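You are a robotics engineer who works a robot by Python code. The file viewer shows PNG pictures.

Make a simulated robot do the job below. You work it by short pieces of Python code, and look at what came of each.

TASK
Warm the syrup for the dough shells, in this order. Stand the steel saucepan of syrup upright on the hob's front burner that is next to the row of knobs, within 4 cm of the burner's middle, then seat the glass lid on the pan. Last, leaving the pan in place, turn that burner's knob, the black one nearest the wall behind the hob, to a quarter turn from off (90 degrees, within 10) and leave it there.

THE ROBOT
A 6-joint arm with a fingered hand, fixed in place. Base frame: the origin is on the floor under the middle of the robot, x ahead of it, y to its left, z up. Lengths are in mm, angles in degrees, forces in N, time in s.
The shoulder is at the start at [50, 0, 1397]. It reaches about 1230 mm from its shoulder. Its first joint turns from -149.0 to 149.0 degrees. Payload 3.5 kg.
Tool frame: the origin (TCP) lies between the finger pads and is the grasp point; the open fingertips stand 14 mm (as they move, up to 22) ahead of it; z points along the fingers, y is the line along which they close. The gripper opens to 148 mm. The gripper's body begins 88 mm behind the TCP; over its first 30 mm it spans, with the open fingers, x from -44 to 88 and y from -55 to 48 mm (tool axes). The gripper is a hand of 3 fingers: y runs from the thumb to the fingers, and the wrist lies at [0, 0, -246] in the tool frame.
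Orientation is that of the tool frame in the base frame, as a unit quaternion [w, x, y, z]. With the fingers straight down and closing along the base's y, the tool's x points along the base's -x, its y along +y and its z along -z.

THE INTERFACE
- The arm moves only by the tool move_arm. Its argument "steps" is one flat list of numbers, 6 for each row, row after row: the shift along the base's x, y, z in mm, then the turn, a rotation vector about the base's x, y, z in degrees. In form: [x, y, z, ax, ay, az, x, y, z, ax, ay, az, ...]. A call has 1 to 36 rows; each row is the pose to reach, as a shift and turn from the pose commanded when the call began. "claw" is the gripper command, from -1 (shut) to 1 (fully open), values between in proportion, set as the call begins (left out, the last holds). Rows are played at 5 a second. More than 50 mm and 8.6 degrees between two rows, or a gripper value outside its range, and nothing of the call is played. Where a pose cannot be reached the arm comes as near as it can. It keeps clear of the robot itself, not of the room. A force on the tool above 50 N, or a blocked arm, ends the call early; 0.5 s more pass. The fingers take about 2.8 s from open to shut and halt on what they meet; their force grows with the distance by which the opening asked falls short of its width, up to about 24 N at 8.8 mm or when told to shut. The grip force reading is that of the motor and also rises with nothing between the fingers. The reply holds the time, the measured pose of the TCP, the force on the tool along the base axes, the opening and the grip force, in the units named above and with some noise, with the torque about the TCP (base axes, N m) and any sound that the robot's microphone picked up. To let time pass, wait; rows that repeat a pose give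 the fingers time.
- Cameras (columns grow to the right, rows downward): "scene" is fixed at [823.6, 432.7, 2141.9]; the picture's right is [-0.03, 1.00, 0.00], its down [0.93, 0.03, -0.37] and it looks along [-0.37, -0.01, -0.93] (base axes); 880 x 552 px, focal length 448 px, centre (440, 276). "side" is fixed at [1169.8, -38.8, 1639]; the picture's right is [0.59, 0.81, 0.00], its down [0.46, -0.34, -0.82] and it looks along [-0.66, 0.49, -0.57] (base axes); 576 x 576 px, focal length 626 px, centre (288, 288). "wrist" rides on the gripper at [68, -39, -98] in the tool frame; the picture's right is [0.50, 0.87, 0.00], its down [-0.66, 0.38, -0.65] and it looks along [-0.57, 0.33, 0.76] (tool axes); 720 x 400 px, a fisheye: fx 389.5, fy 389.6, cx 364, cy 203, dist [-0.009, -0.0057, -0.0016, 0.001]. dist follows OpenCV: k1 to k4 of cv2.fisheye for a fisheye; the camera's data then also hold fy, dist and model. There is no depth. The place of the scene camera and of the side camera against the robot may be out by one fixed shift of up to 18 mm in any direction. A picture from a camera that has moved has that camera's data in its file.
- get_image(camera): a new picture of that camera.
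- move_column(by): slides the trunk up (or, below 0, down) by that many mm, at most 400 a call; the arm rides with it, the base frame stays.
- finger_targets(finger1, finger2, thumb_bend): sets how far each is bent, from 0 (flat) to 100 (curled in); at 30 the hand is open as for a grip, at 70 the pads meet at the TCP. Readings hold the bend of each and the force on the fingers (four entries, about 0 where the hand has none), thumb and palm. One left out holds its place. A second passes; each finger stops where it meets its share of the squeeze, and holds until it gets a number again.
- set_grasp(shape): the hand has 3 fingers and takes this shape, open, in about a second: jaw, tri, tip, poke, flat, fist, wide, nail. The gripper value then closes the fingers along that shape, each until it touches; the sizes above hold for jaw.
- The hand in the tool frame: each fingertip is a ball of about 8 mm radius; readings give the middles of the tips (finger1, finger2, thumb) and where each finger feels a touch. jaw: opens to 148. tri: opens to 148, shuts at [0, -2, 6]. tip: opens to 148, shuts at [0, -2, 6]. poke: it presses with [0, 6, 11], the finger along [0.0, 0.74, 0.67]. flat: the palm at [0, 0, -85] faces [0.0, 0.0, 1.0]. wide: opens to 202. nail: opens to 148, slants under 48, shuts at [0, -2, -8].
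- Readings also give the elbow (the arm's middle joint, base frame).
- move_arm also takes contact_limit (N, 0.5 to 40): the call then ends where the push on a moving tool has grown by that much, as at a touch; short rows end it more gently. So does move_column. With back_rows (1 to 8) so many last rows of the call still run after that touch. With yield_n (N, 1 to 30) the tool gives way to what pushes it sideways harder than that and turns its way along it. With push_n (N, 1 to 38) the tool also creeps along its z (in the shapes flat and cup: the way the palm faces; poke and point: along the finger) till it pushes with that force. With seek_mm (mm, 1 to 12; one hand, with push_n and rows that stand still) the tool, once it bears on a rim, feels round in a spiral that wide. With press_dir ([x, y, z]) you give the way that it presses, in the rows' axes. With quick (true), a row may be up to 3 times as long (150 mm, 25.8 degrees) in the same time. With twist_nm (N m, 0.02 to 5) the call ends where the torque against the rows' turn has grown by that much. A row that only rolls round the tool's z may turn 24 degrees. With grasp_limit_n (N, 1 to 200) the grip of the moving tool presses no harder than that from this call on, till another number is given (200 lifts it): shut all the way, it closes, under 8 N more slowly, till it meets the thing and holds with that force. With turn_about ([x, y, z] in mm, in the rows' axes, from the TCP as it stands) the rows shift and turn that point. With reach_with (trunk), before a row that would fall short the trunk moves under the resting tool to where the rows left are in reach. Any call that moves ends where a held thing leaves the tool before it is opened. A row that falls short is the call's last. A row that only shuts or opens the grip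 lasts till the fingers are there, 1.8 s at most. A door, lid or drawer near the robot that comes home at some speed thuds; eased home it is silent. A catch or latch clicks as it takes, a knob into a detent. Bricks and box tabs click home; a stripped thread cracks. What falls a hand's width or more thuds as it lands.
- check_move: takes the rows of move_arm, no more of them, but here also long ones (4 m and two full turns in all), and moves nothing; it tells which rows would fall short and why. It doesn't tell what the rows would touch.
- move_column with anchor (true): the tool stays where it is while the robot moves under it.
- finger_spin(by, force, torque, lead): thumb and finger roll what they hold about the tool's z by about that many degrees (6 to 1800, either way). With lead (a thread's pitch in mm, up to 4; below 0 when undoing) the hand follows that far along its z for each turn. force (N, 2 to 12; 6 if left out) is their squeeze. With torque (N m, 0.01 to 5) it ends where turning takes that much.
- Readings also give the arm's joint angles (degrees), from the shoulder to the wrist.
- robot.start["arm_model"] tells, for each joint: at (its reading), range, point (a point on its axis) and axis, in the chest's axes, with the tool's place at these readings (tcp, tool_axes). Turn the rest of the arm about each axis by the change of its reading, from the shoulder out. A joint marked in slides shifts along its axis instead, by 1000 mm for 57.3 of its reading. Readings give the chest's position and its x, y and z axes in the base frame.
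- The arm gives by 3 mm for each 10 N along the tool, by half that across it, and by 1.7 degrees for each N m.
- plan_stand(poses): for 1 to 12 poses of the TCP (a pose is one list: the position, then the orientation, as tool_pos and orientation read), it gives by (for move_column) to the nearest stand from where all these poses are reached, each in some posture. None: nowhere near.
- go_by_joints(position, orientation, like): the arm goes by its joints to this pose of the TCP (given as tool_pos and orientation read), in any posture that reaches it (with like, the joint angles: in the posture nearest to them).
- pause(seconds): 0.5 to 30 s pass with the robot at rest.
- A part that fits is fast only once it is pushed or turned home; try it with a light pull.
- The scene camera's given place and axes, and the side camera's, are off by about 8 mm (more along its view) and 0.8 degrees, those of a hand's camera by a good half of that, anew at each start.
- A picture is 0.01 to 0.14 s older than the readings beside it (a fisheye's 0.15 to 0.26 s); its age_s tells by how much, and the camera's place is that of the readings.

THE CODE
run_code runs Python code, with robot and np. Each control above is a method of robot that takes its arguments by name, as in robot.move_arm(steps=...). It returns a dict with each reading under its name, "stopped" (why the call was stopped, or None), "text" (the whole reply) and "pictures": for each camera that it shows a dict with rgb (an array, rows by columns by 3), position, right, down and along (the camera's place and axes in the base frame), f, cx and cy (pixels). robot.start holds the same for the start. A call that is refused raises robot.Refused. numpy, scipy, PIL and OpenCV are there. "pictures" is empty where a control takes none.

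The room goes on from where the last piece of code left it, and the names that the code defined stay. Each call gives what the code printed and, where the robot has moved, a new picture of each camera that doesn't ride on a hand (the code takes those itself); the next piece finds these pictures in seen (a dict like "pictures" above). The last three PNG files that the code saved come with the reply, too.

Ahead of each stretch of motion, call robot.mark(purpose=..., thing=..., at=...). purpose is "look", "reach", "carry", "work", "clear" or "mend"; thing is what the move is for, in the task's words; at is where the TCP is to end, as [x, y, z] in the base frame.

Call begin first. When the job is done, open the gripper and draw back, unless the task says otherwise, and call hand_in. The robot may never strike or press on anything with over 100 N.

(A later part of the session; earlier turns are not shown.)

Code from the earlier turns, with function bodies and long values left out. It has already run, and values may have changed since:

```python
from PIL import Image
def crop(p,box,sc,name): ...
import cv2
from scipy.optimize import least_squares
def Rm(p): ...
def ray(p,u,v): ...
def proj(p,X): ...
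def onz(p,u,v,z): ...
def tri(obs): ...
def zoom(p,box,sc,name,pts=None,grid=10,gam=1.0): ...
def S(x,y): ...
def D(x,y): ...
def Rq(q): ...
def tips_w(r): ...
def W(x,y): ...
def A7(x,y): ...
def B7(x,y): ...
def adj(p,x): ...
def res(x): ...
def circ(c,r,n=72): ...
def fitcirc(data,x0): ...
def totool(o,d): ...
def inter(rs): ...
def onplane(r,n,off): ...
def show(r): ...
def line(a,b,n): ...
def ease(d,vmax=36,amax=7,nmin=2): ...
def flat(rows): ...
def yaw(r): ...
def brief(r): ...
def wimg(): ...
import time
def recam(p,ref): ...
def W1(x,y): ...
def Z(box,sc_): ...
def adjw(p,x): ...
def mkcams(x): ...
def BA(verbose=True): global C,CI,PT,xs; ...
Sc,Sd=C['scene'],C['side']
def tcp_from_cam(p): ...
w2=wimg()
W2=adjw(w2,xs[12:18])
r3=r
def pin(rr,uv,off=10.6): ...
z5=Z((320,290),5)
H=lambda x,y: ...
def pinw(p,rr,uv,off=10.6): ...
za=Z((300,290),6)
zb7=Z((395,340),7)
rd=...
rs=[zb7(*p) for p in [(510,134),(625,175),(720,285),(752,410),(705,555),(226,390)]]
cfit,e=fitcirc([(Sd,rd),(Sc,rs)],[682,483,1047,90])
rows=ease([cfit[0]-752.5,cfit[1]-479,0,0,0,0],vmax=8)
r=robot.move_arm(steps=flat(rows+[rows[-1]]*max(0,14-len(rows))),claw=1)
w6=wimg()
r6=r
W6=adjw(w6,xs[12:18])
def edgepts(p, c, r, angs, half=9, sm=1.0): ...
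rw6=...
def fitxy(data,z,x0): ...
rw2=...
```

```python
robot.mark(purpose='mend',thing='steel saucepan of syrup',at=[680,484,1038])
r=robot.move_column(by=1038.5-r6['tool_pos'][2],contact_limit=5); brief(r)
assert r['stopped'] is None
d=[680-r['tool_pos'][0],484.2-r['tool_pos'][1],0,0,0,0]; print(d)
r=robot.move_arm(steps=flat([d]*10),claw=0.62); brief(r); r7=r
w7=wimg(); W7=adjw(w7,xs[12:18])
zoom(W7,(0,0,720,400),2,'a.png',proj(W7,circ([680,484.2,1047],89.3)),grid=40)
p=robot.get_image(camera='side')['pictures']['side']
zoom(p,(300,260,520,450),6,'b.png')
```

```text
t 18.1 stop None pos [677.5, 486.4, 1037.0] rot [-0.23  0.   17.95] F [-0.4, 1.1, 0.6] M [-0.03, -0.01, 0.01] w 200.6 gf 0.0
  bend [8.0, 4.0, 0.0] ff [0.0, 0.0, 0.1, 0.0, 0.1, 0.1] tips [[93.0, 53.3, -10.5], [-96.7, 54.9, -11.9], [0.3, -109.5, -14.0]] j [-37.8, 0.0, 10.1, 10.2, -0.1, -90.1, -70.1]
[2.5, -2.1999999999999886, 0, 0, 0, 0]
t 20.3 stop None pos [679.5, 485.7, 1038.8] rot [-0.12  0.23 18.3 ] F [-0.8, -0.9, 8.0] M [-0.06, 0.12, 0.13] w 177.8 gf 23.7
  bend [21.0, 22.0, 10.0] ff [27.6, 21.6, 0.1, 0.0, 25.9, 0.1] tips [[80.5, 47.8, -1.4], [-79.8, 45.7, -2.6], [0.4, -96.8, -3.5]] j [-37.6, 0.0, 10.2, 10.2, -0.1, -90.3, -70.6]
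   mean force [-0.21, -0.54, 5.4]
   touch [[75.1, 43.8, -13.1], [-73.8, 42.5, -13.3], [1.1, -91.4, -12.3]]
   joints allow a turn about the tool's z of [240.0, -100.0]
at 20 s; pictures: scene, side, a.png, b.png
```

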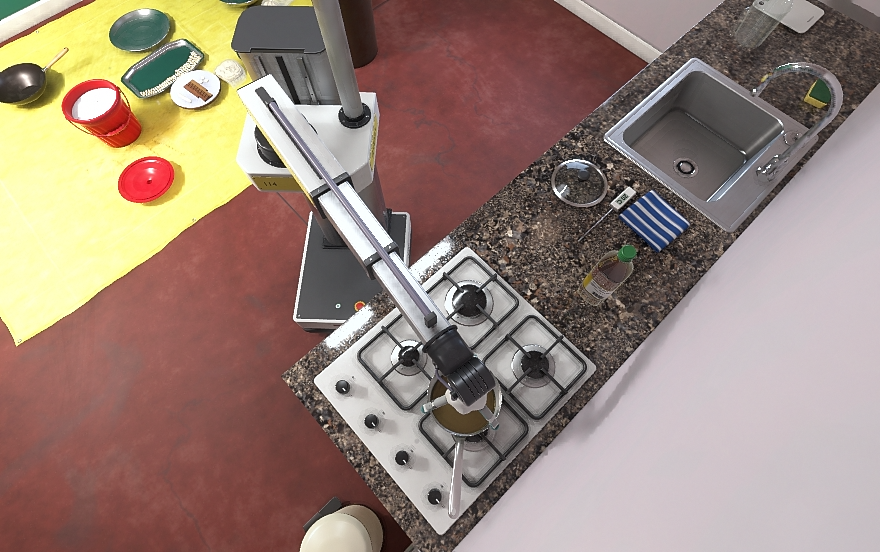

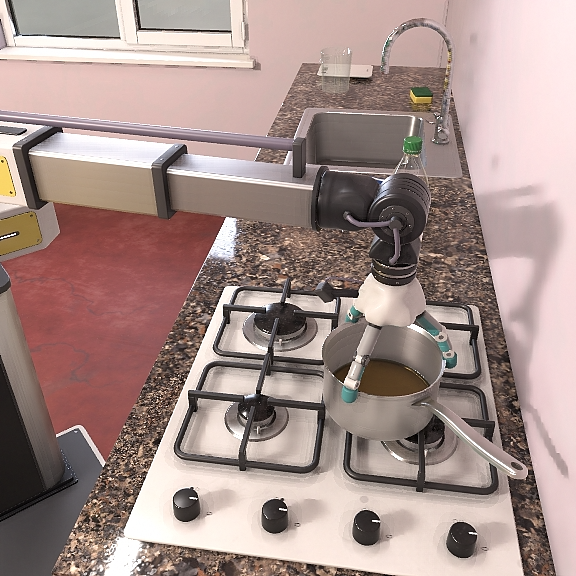

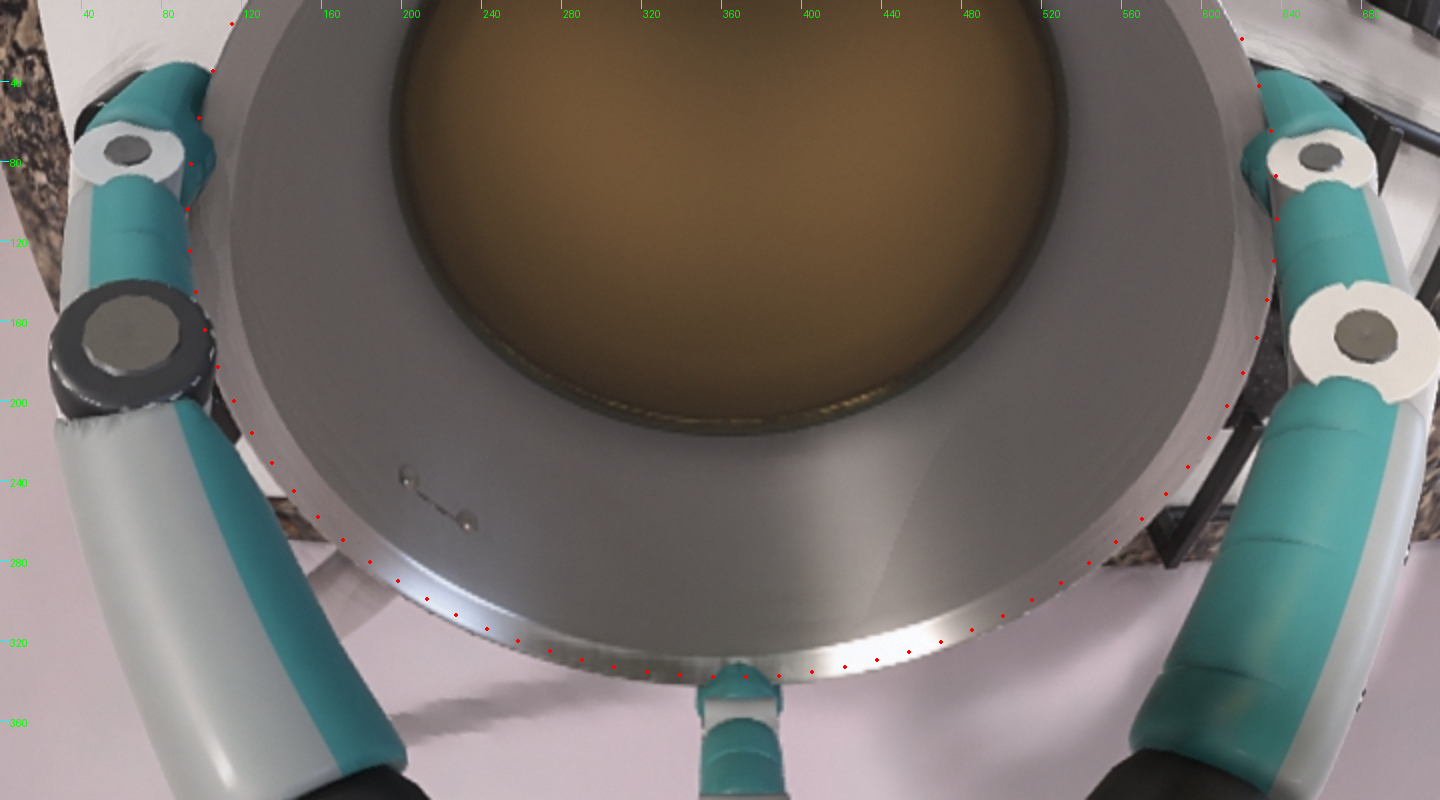

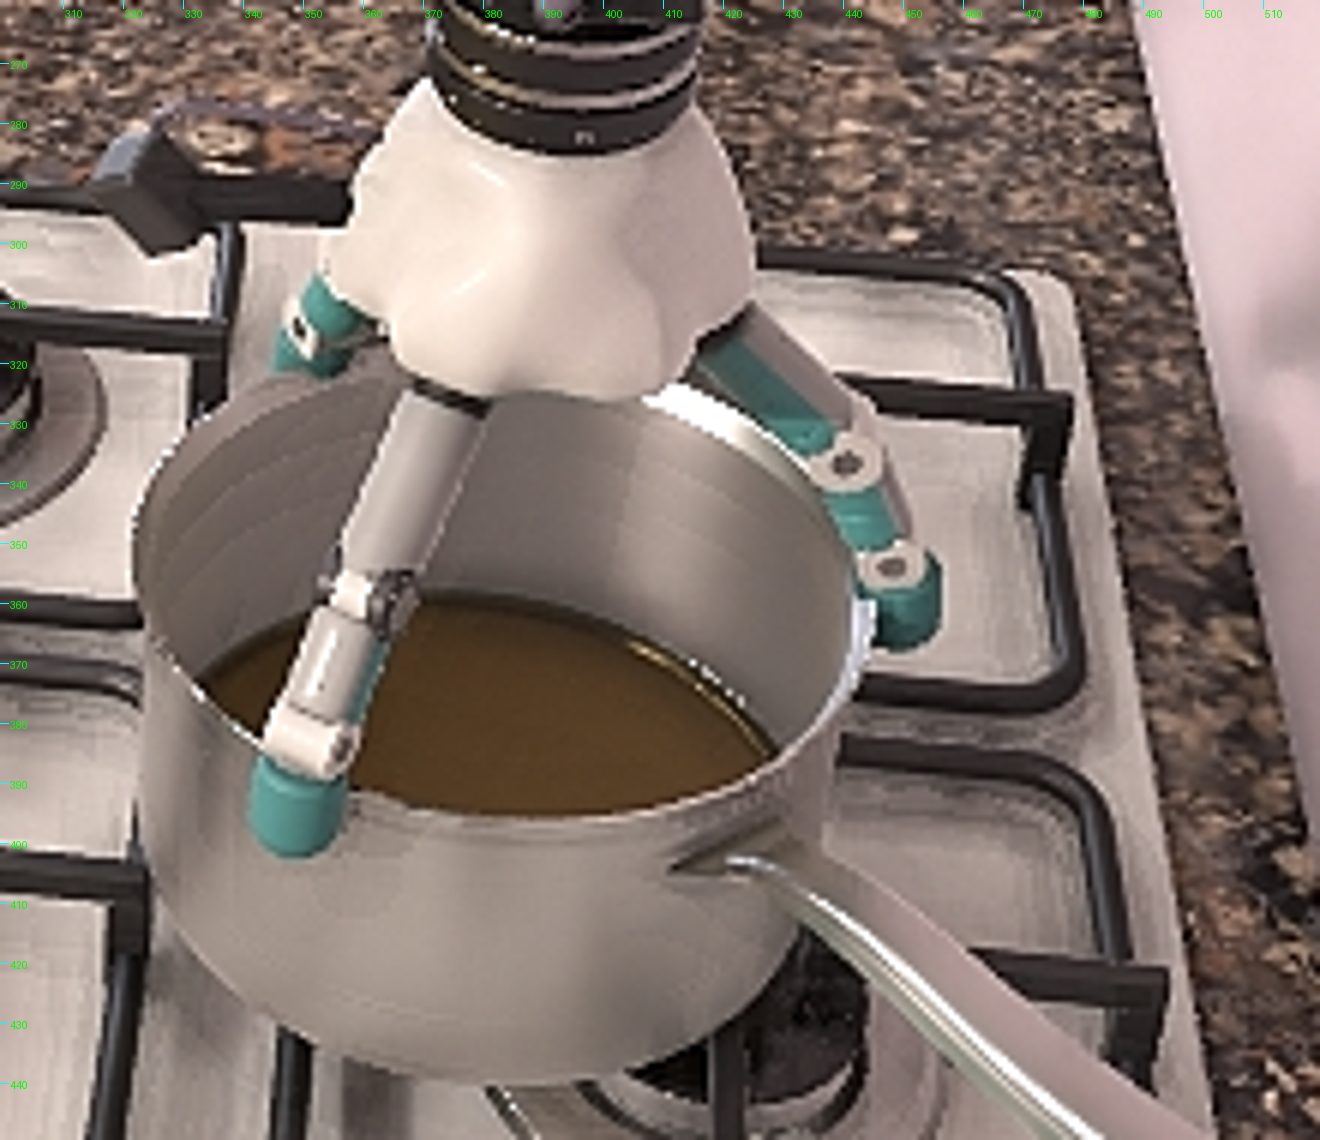

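```python
r=robot.move_column(by=5,contact_limit=30); brief(r); r8=r
w8=wimg(); W8=adjw(w8,xs[12:18])
zoom(W8,(0,0,720,400),2,'a.png',proj(W8,circ([680,484.2,1047],89.3)),grid=40)
```

```text
t 21.2 stop None pos [680.2, 485.1, 1041.5] rot [ 0.    0.23 17.83] F [-0.5, -0.2, -5.6] M [0.04, 0.08, 0.01] w 176.4 gf 23.7
  bend [21.0, 23.0, 10.0] ff [26.2, 19.4, 0.1, 0.0, 24.2, 0.0] tips [[81.4, 46.4, -2.0], [-79.2, 45.3, -0.5], [0.4, -96.8, -3.5]] j [-37.6, 0.0, 10.2, 10.2, 0.0, -90.2, -70.4]
   touch [[76.6, 42.6, -11.8], [-74.0, 41.5, -11.2], [0.9, -90.5, -7.8]]
at 21 s; pictures: scene, side, a.png
```

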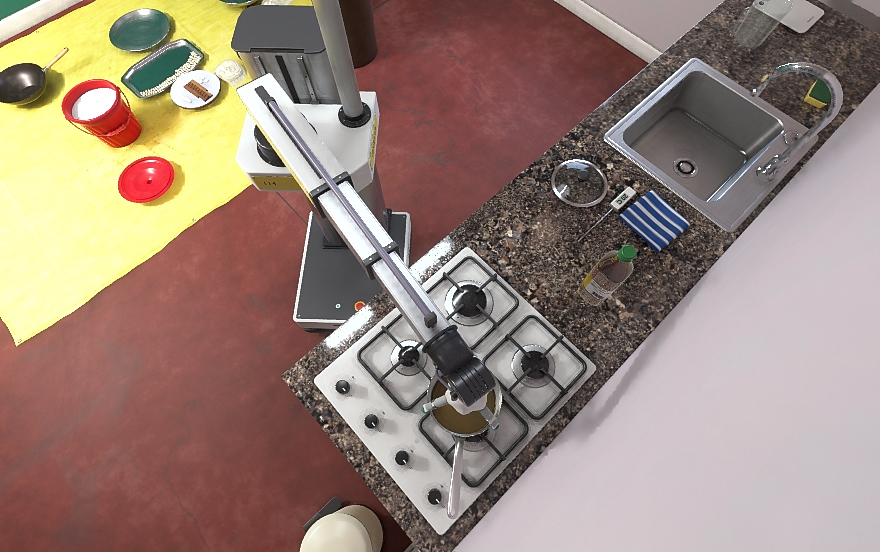

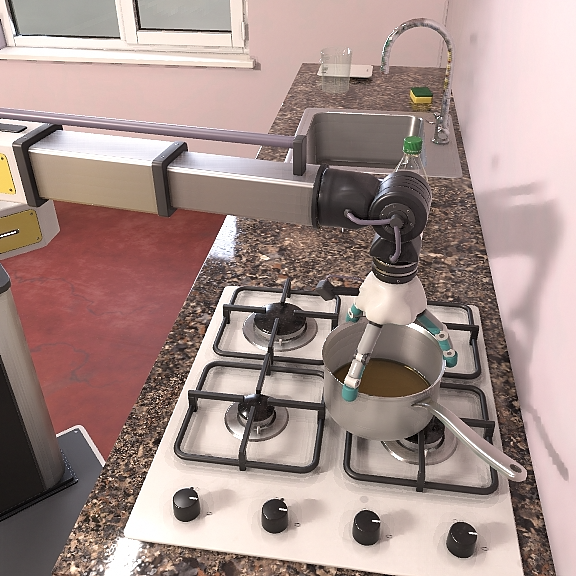

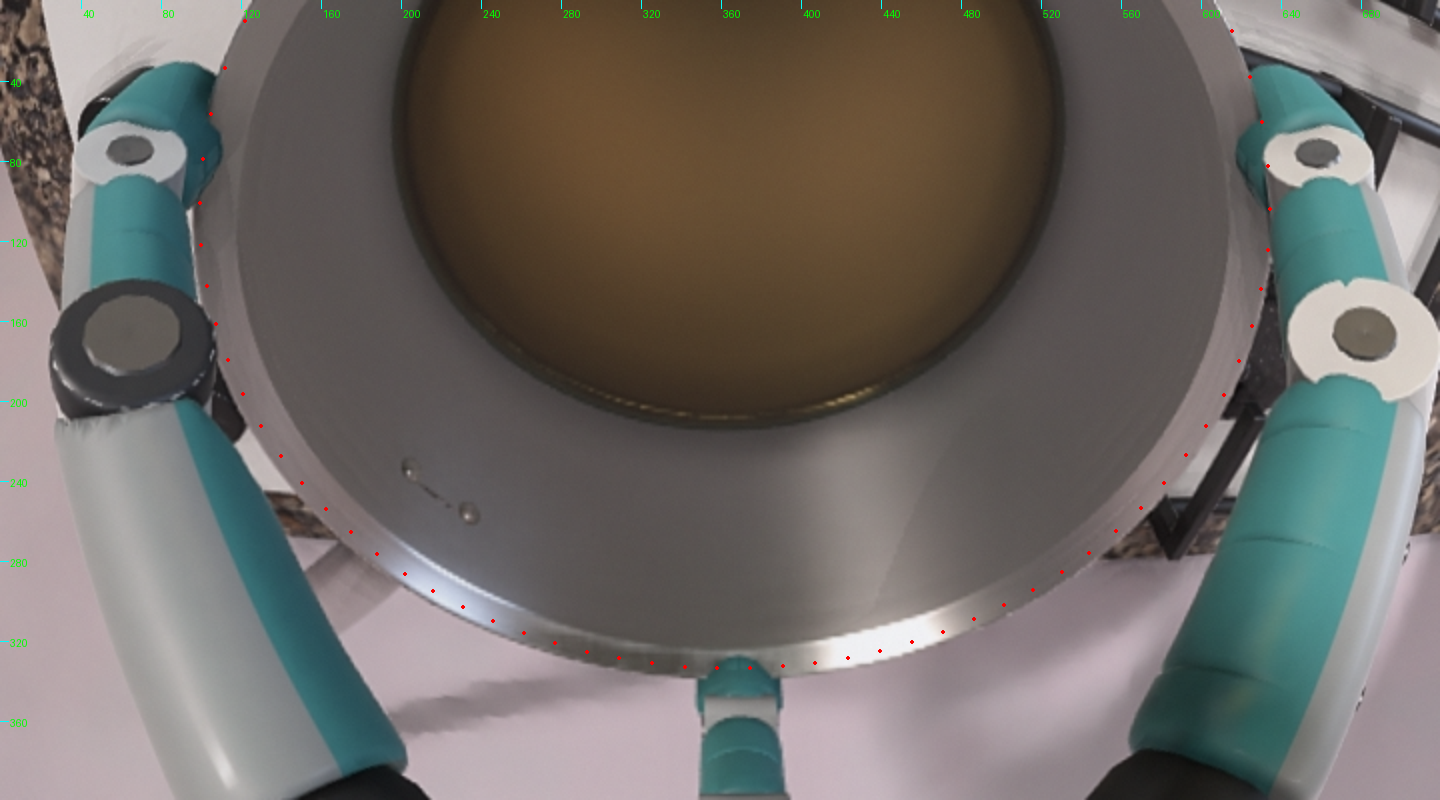

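```python
r=robot.pause(seconds=0.5); brief(r); r9=r
w9=wimg(); W9=adjw(w9,xs[12:18])
zoom(W9,(0,0,720,400),2,'a.png',proj(W9,circ([680,484.2,1047],89.3)),grid=40)
p2=robot.get_image(camera='side')['pictures']['side']
a=zoom(p,(310,300,540,490),4,None); b=zoom(p2,(310,300,540,490),4,None)
im=Image.new('RGB',(a.width*2,a.height)); im.paste(a,(0,0)); im.paste(b,(a.width,0)); im.save('b.png')
```

```text
t 21.7 stop None pos [680.2, 485.1, 1041.5] rot [ 0.    0.23 17.83] F [-0.7, 0.4, -5.1] M [0.04, 0.15, 0.02] w 176.4 gf 24.5
  bend [21.0, 23.0, 10.0] ff [26.0, 19.7, 0.1, 0.0, 24.3, 0.0] tips [[81.4, 46.4, -2.0], [-79.2, 45.3, -0.5], [0.4, -96.8, -3.5]] j [-37.5, 0.0, 10.2, 10.2, 0.0, -90.2, -70.4]
   mean force [-0.76, 0.64, -4.7]
   touch [[76.0, 43.0, -11.1], [-73.4, 41.7, -11.6], [0.2, -91.1, -7.8]]
at 22 s; pictures: scene, side, a.png, b.png
```

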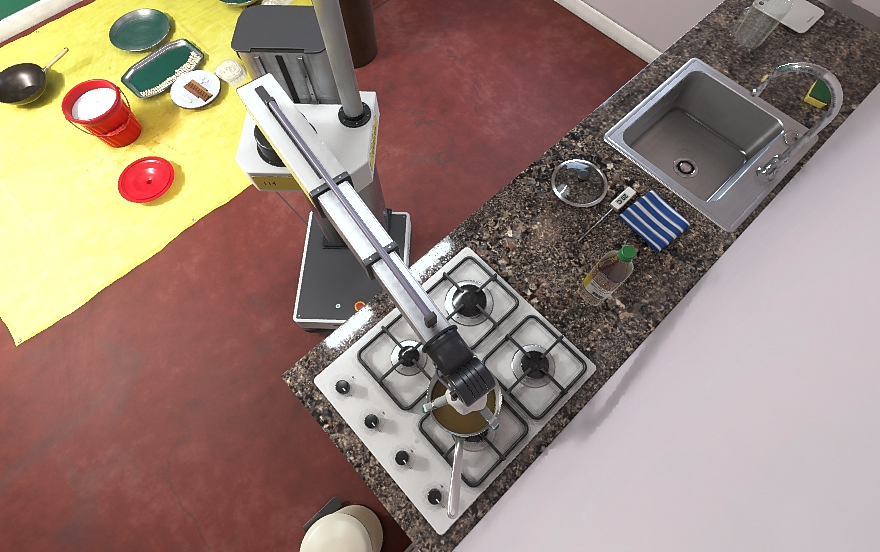

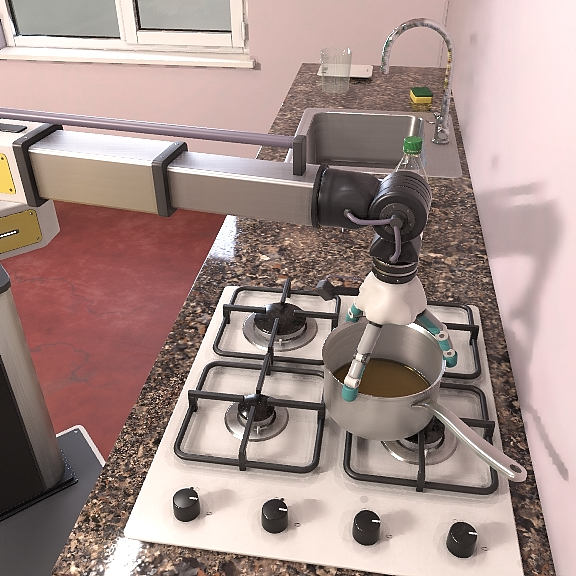

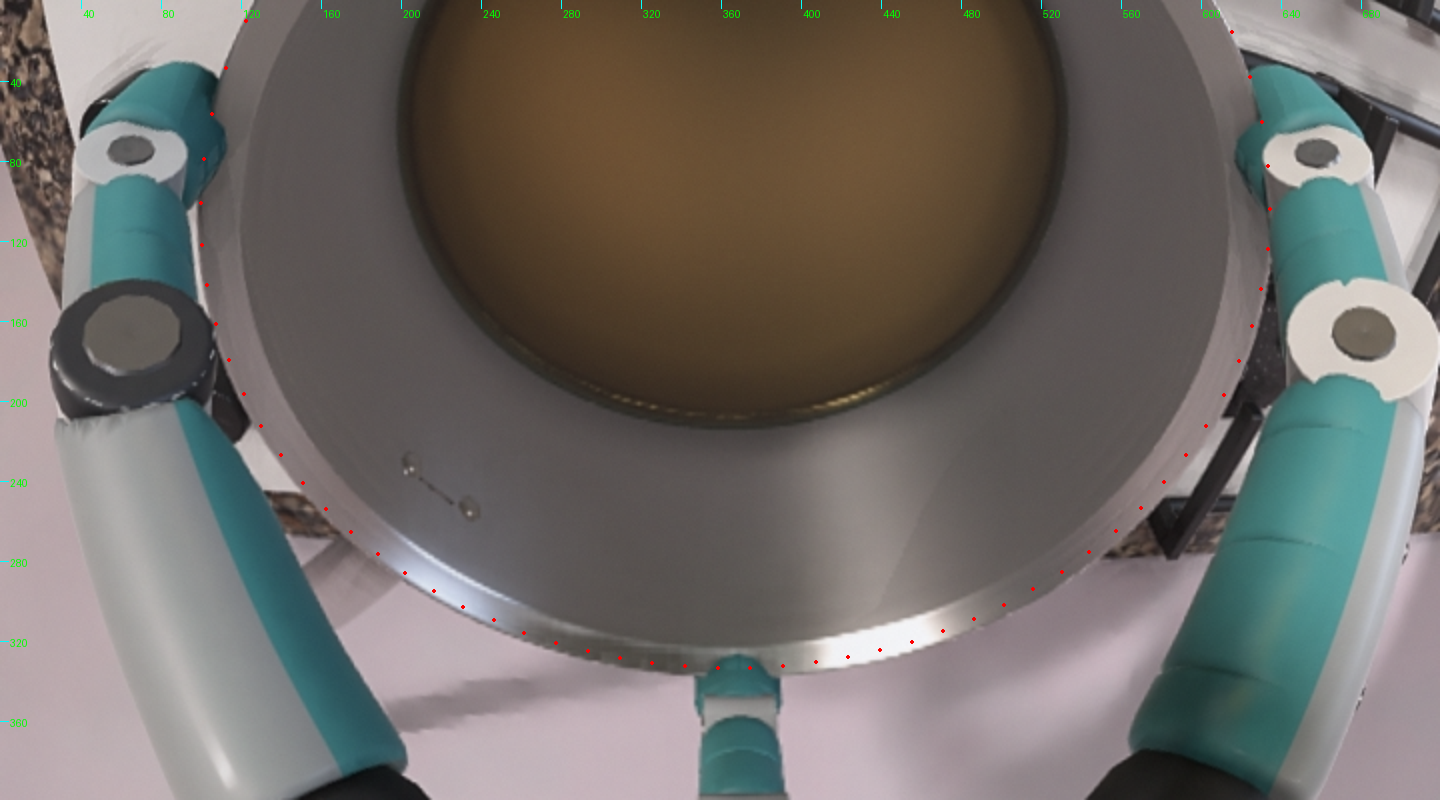

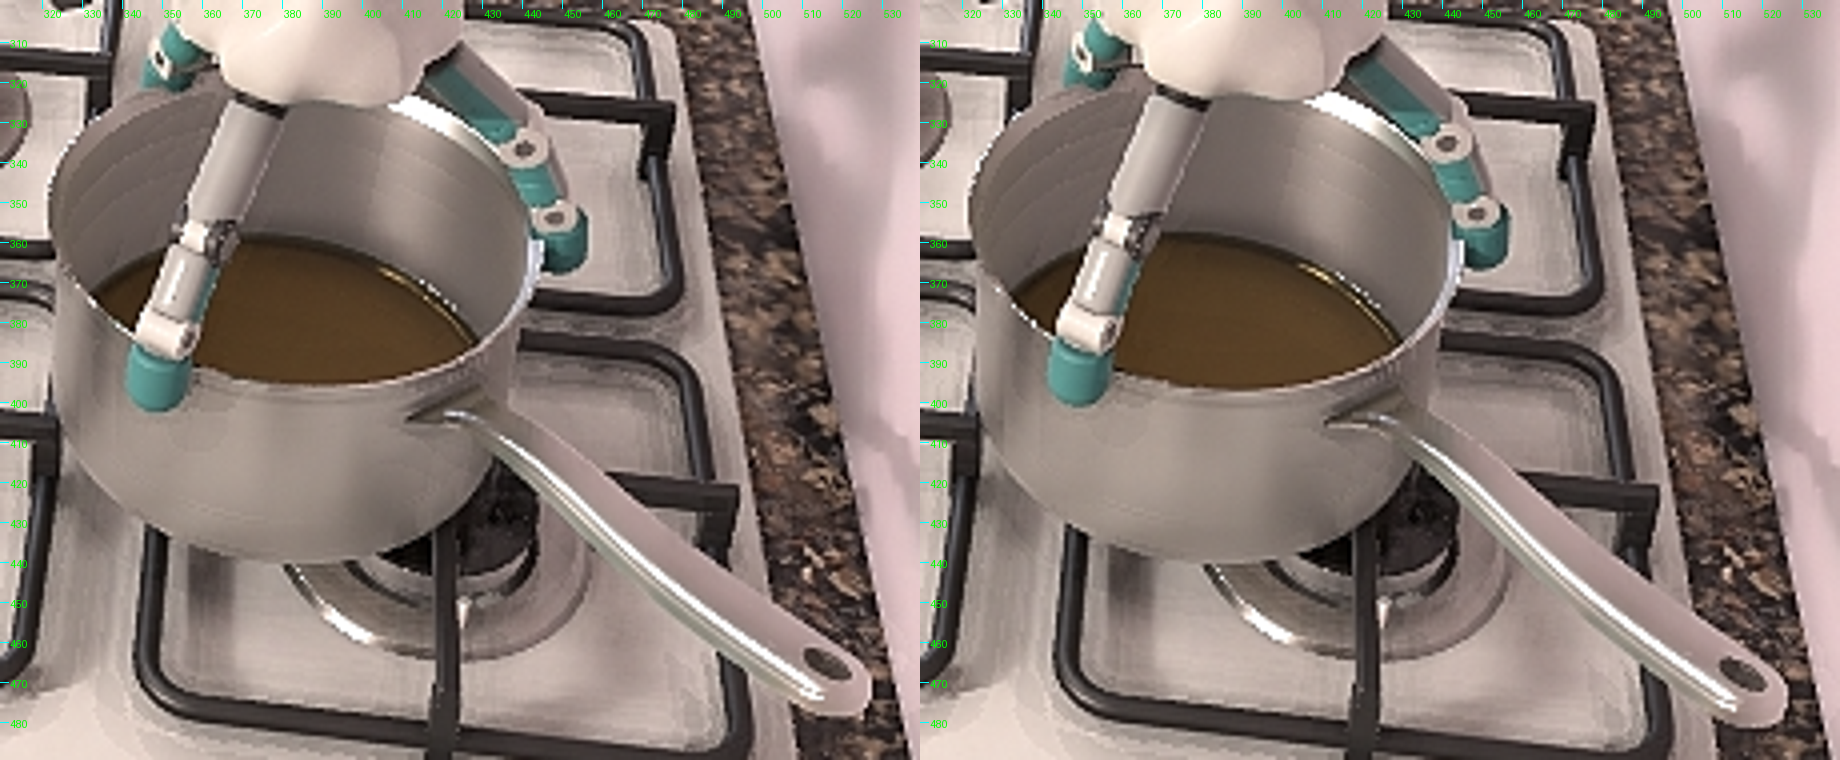

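```python
robot.mark(purpose='carry',thing='steel saucepan of syrup',at=[564,337,1038])
r=robot.move_column(by=-4,contact_limit=25); brief(r); r10=r
print('touch z',[round(r['tool_pos'][2]-t[2],1) for t in r['touch']])
p3=robot.get_image(camera='side')['pictures']['side']
a=zoom(p,(290,300,540,490),4,None); b=zoom(p3,(290,300,540,490),4,None)
im=Image.new('RGB',(a.width*2,a.height)); im.paste(a,(0,0)); im.paste(b,(a.width,0)); im.save('b.png')
```

```text
t 22.8 stop None pos [679.8, 486.4, 1039.9] rot [-0.58  0.   17.83] F [0.2, 3.6, 12.7] M [-0.36, 0.0, 0.0] w 177.2 gf 23.7
  bend [21.0, 23.0, 10.0] ff [27.0, 20.6, 0.1, 0.0, 24.7, 0.0] tips [[81.4, 46.4, -2.0], [-78.2, 46.4, -2.3], [0.4, -96.8, -3.5]] j [-37.8, 0.0, 10.2, 10.3, -0.5, -90.4, -70.1]
   touch [[75.1, 42.8, -11.7], [-74.4, 41.5, -12.6], [1.3, -90.6, -10.9]]
touch z [1051.6, 1052.5, 1050.8]
at 23 s; pictures: scene, side, b.png
```

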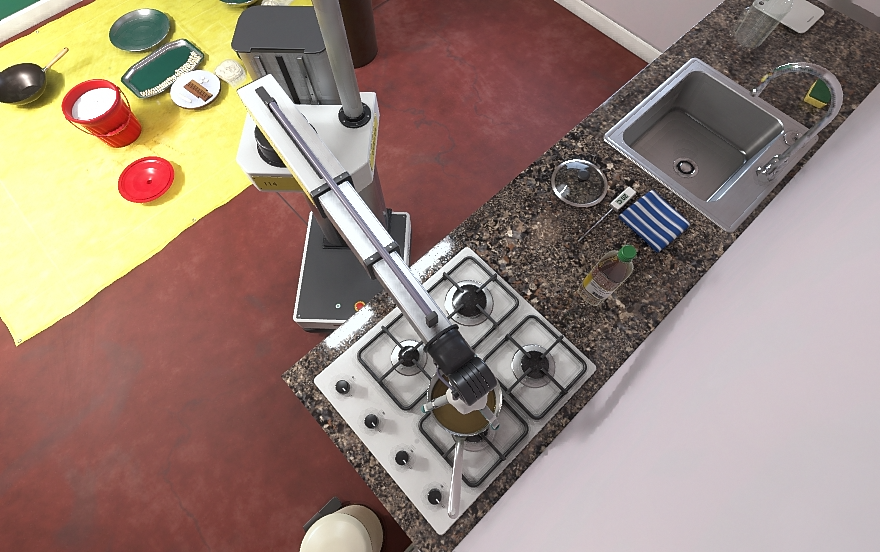

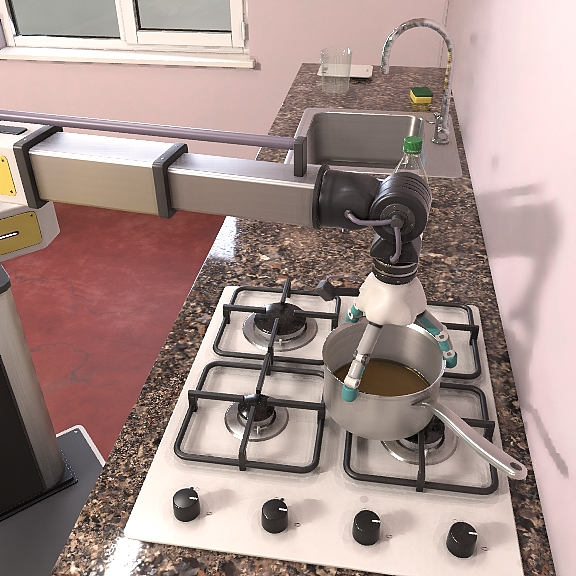

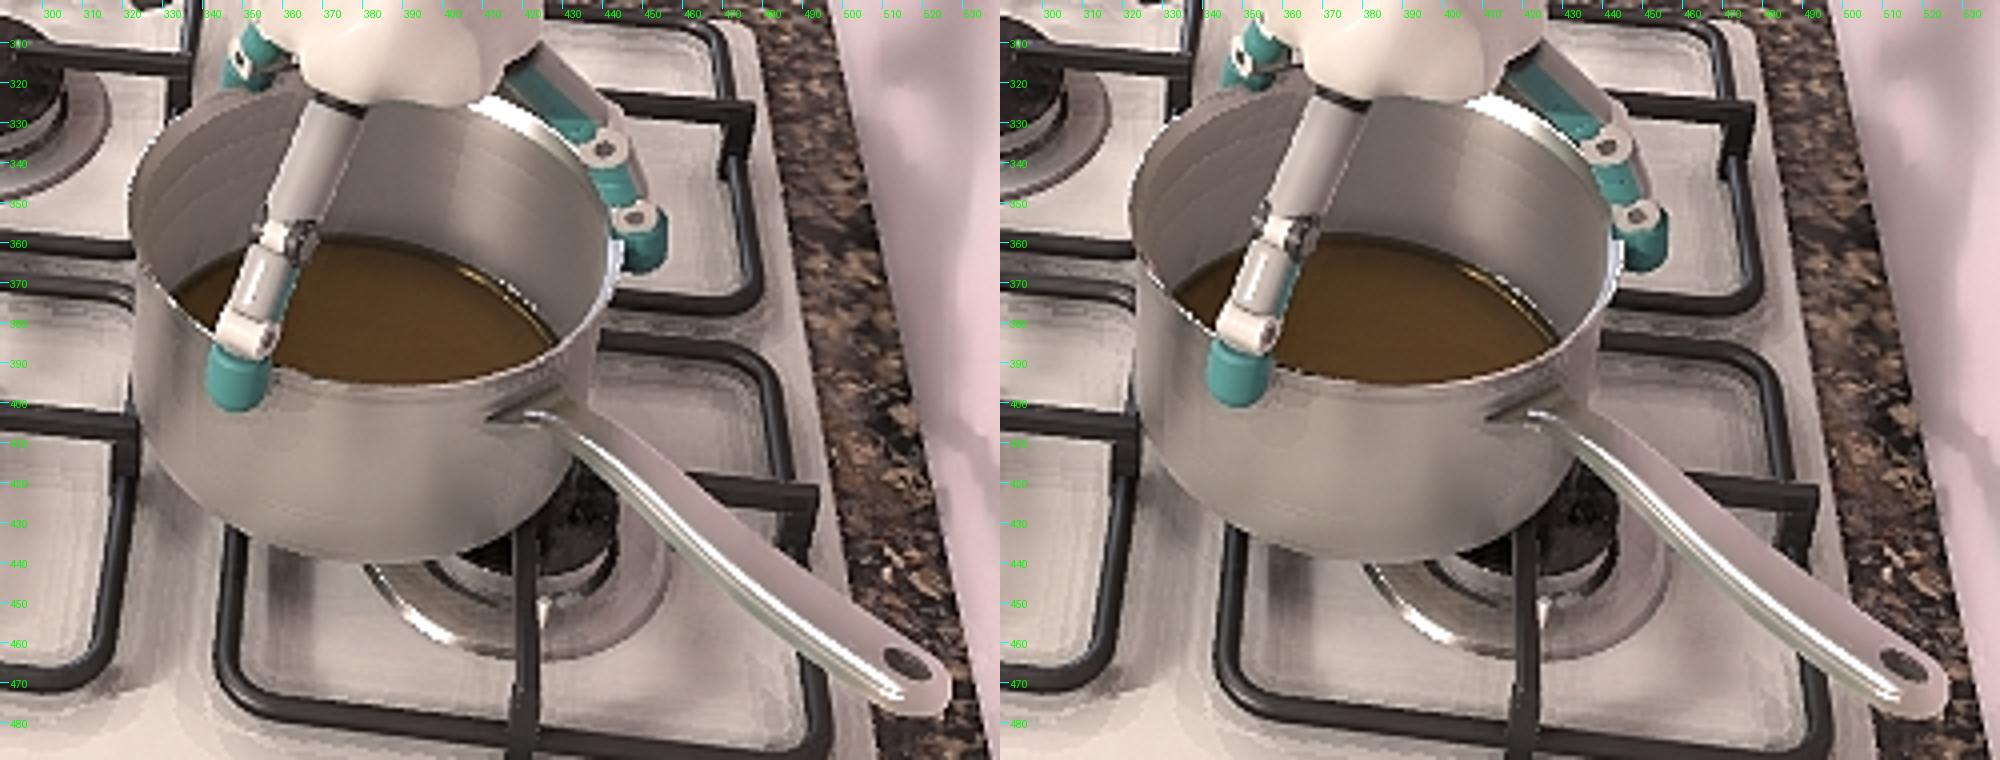

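```python
r=robot.move_column(by=2); brief(r)
assert r['stopped'] is None and -4<r['contact_force'][2]<10
u=np.array([564-680,337-485.]); L=np.linalg.norm(u); u/=L
rows=[[u[0]*t,u[1]*t,0,0,0,0] for t in np.arange(5,46,5)]
r=robot.move_arm(steps=flat(rows),contact_limit=10); brief(r); r11=r
print('touch z',[round(r['tool_pos'][2]-t[2],1) for t in r['touch'] if t])
p3=robot.get_image(camera='side')['pictures']['side']
zoom(p3,(260,290,520,490),5,'b.png')
```

```text
t 23.6 stop None pos [678.7, 485.4, 1040.1] rot [-0.35  0.   17.83] F [0.7, 2.0, 0.8] M [-0.14, 0.09, 0.0] w 177.3 gf 24.0
  bend [21.0, 23.0, 9.0] ff [26.5, 20.1, 0.0, 0.0, 25.4, 0.0] tips [[81.4, 46.4, -2.0], [-79.5, 44.7, -1.9], [0.4, -96.8, -3.5]] j [-37.7, 0.0, 10.2, 10.2, -0.3, -90.3, -70.2]
   touch [[75.9, 42.9, -11.0], [-73.5, 42.3, -11.7], [0.4, -90.9, -10.3]]
t 25.9 stop None pos [651.7, 450.1, 1041.2] rot [-0.46  0.12 18.06] F [1.5, 0.8, 2.2] M [-0.18, 0.04, 0.08] w 177.2 gf 23.6
  bend [21.0, 23.0, 9.0] ff [25.8, 19.7, 0.0, 0.1, 26.9, 0.0] tips [[81.4, 46.4, -2.0], [-79.5, 44.7, -1.9], [0.4, -96.8, -3.5]] j [-36.8, 0.0, 8.9, 9.0, -0.3, -90.3, -71.2]
   touch [[76.5, 43.0, -10.7], [-74.0, 41.8, -11.7], [1.4, -91.4, -9.5]]
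   joints allow a turn about the tool's z of [240.0, -100.0]
touch z [1051.9, 1052.9, 1050.7]
at 26 s; pictures: scene, side, b.png
```

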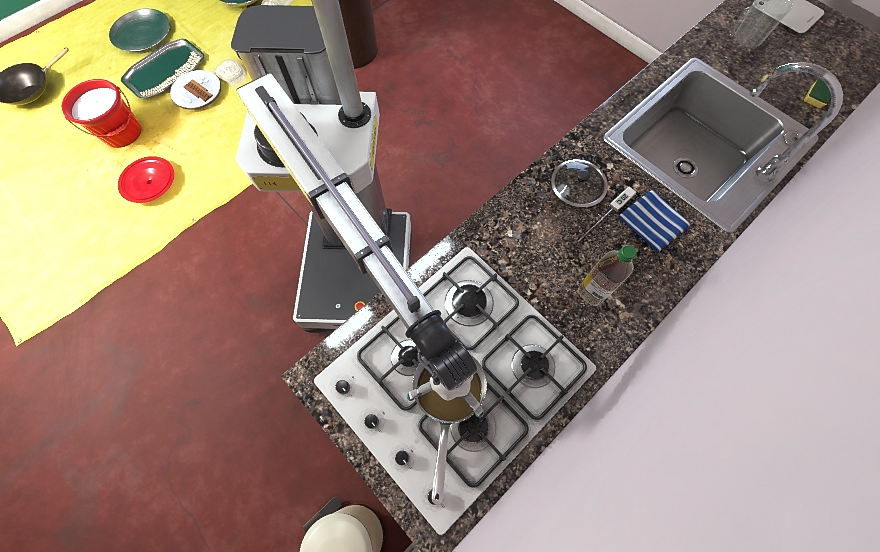

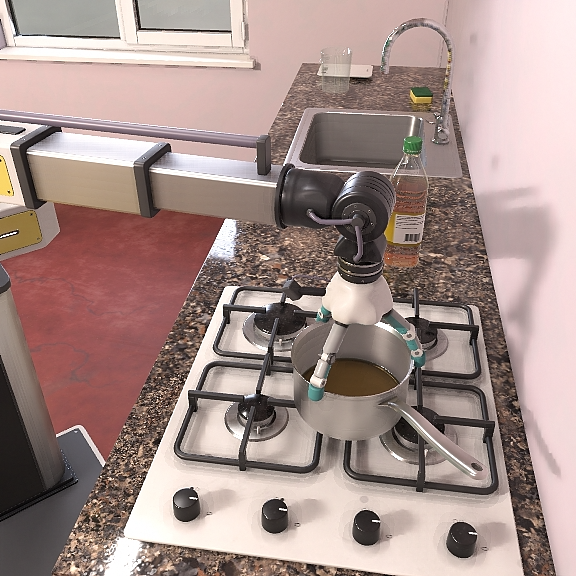

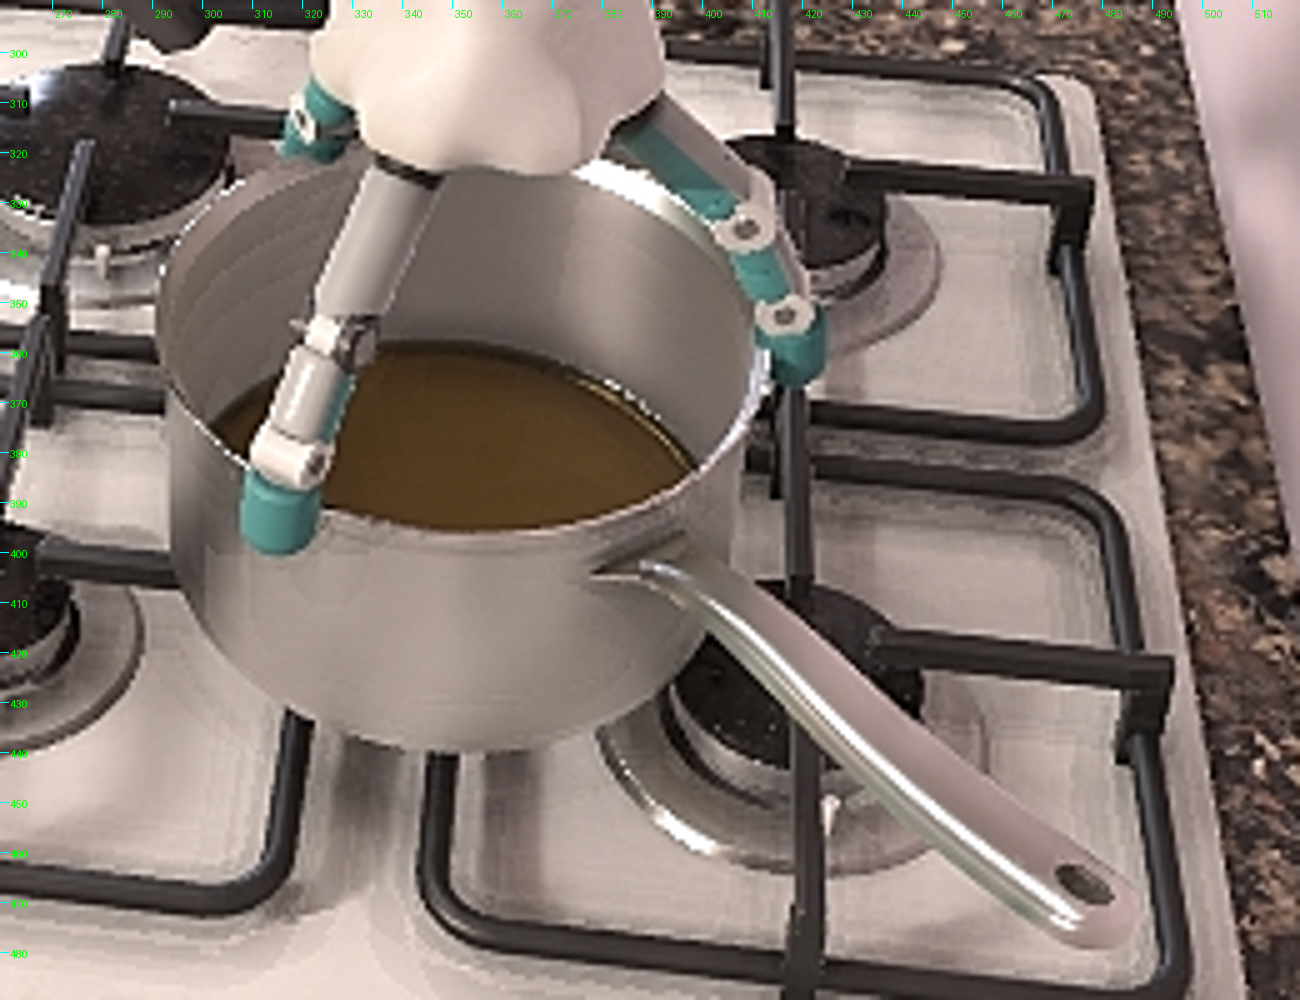

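```python
d=np.array([564.5-651.2,338.5-449.8]); n=29
rows=[[d[0]*t,d[1]*t,0,0,0,0] for t in np.arange(1,n+1)/n]
r=robot.move_arm(steps=flat(rows),contact_limit=10); brief(r); r12=r
print('touch z',[round(r['tool_pos'][2]-t[2],1) for t in r['touch'] if t])
p3=robot.get_image(camera='side')['pictures']['side']
zoom(recam(p3,Sd),(160,290,420,490),5,'b.png',proj(Sd,circ([565,337.3,1047],89.3)))
```

```text
t 29.7 stop stopped in row 16: the force on the tool changed by as much as was asked; the commanded pose now lies on the row's line, as far along as the tool got pos [609.8, 395.9, 1041.8] rot [-0.23  0.58 18.06] F [-0.2, 2.6, 3.4] M [-0.06, 0.23, 0.06] w 174.5 gf 23.5
  bend [23.0, 19.0, 11.0] ff [21.6, 21.2, 0.0, 0.0, 23.7, 0.0] tips [[79.0, 44.2, -1.0], [-82.2, 48.2, -3.2], [0.1, -95.0, -2.8]] j [-35.3, 0.0, 7.1, 7.1, 0.0, -90.6, -72.8]
   touch [[73.3, 40.4, -12.2], [-76.4, 43.7, -11.6], [-0.5, -89.9, -8.1]]
   joints allow a turn about the tool's z of [240.0, -100.0]
   stopped in row 16 the force on the tool changed by as much as was asked; the commanded pose now lies on the row's line, as far along as the tool got
touch z [1054.0, 1053.4, 1049.9]
at 30 s; pictures: scene, side, b.png
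```

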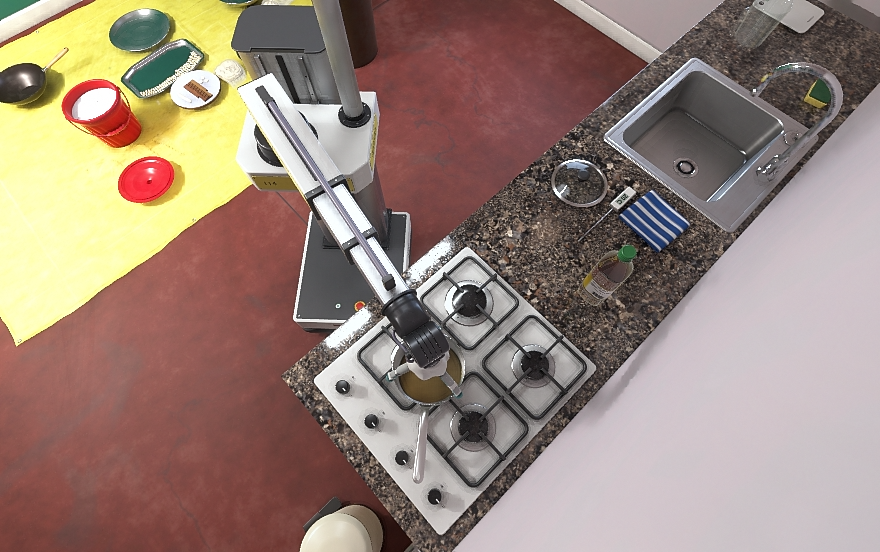

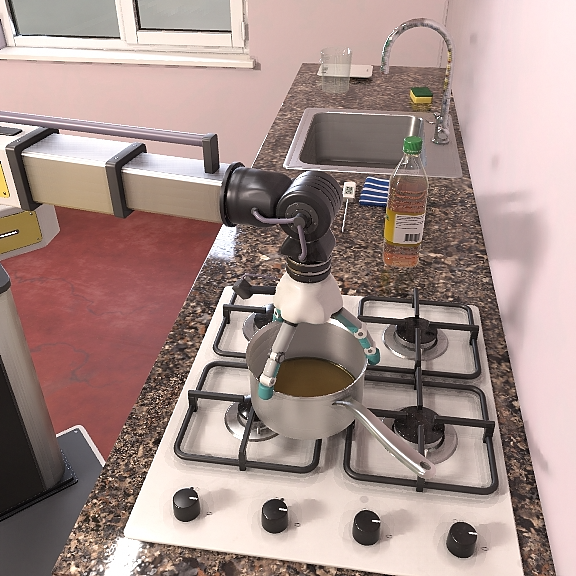

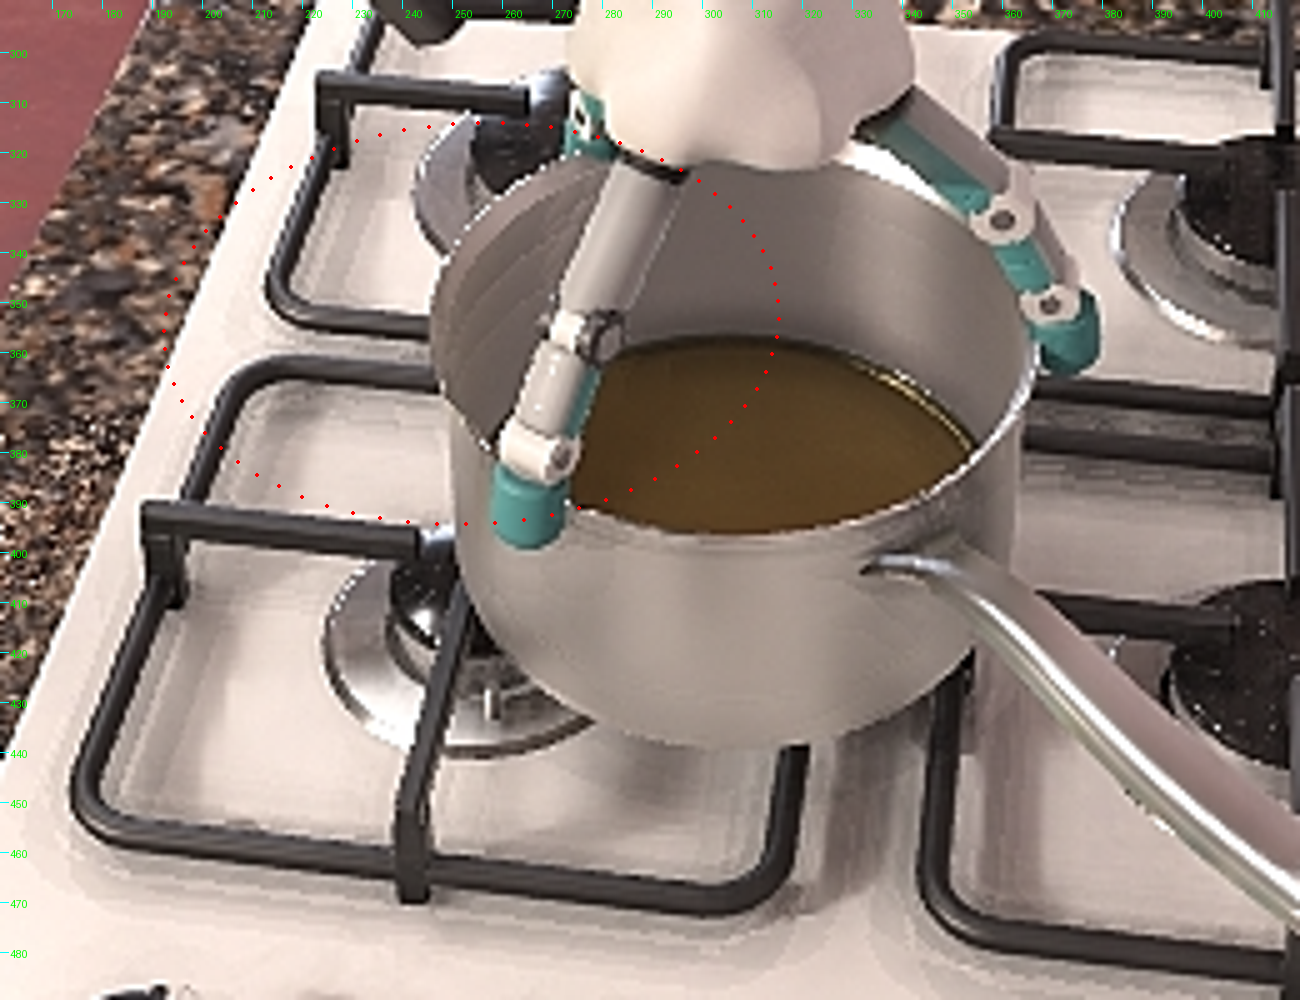

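```python
def touchw(r):
    return np.array([np.array(r['tool_pos'])+Rq(r['orientation']).apply(t) for t in r['touch'] if t is not None])
def tilt(r):
    P=touchw(r); 
    if len(P)<3: return None
    c=np.linalg.solve(np.c_[P[:,:2]-P[:,:2].mean(0),np.ones(3)],P[:,2]); return 'z %.1f tilt %.1f deg down toward %.0f'%(c[2],np.degrees(np.hypot(c[0],c[1])),np.degrees(np.arctan2(-c[1],-c[0]))%360)
for q_ in (r3,r7,r9,r10,r11,r12): print(tilt(q_))
rows=[list(np.array([-2.2,2.2,0,-1.45,-1.45,0])*t) for t in (.25,.5,.75,1)]
r=robot.move_arm(steps=flat(rows)); brief(r); print(tilt(r))
```

```text
z 1051.2 tilt 0.2 deg down toward 28
z 1051.7 tilt 0.3 deg down toward 317
z 1051.7 tilt 1.6 deg down toward 289
z 1051.7 tilt 0.3 deg down toward 191
z 1051.9 tilt 0.4 deg down toward 254
z 1052.4 tilt 1.7 deg down toward 318
t 31.0 stop None pos [608.1, 398.2, 1040.6] rot [-1.73 -0.92 17.94] F [-0.4, 2.4, 2.2] M [0.02, 0.3, 0.01] w 176.1 gf 24.3
  bend [23.0, 20.0, 11.0] ff [19.4, 23.4, 0.0, 0.0, 24.1, 0.0] tips [[79.0, 44.2, -1.0], [-81.9, 46.4, -3.1], [-1.0, -95.6, -2.8]] j [-36.1, 0.0, 7.0, 7.1, -1.8, -90.0, -71.7]
   touch [[73.7, 40.3, -12.0], [-77.6, 42.6, -10.5], [-0.9, -91.0, -7.5]]
   joints allow a turn about the tool's z of [240.0, -100.0]
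z 1050.7 tilt 0.2 deg down toward 120
at 31 s; pictures: scene, side
```

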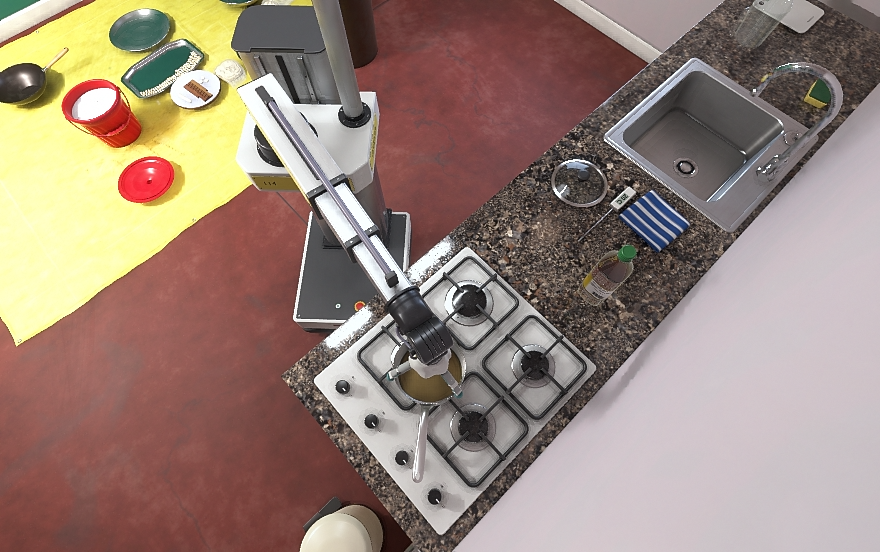

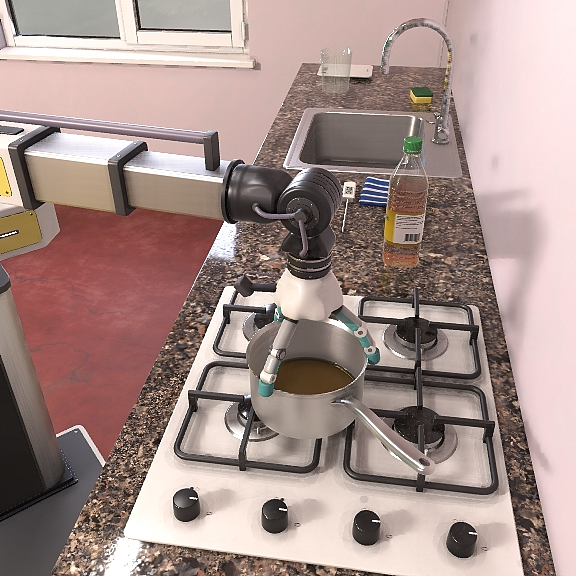

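```python
c=touchw(r).mean(0); print(c)
d=np.array([565-c[0],337.3-c[1]]); n=15
rows=[[d[0]*t,d[1]*t,0,0,0,0] for t in np.arange(1,n+1)/n]
r=robot.move_arm(steps=flat(rows),contact_limit=10); brief(r); r13=r; print(tilt(r),touchw(r).mean(0))
p3=robot.get_image(camera='side')['pictures']['side']
zoom(recam(p3,Sd),(160,290,420,490),5,'b.png',proj(Sd,circ([565,337.3,1047],89.3)))
```

```text
[ 610.25  396.4  1050.7 ]
t 34.3 stop None pos [564.2, 339.6, 1041.6] rot [-1.5  -1.5  17.83] F [1.1, 2.5, 4.8] M [0.05, 0.03, 0.0] w 176.5 gf 23.7
  bend [23.0, 21.0, 11.0] ff [16.6, 26.7, 0.0, 0.0, 24.1, 0.0] tips [[79.0, 44.2, -1.0], [-81.7, 44.7, -2.1], [0.5, -96.7, -3.5]] j [-34.2, 0.0, 5.0, 5.0, -2.0, -89.5, -73.7]
   touch [[73.7, 40.4, -11.6], [-77.4, 42.0, -10.0], [-0.7, -92.2, -7.3]]
   joints allow a turn about the tool's z of [240.0, -90.0]
z 1051.4 tilt 0.6 deg down toward 180 [ 566.31  337.15 1051.36]
at 34 s; pictures: scene, side, b.png
```

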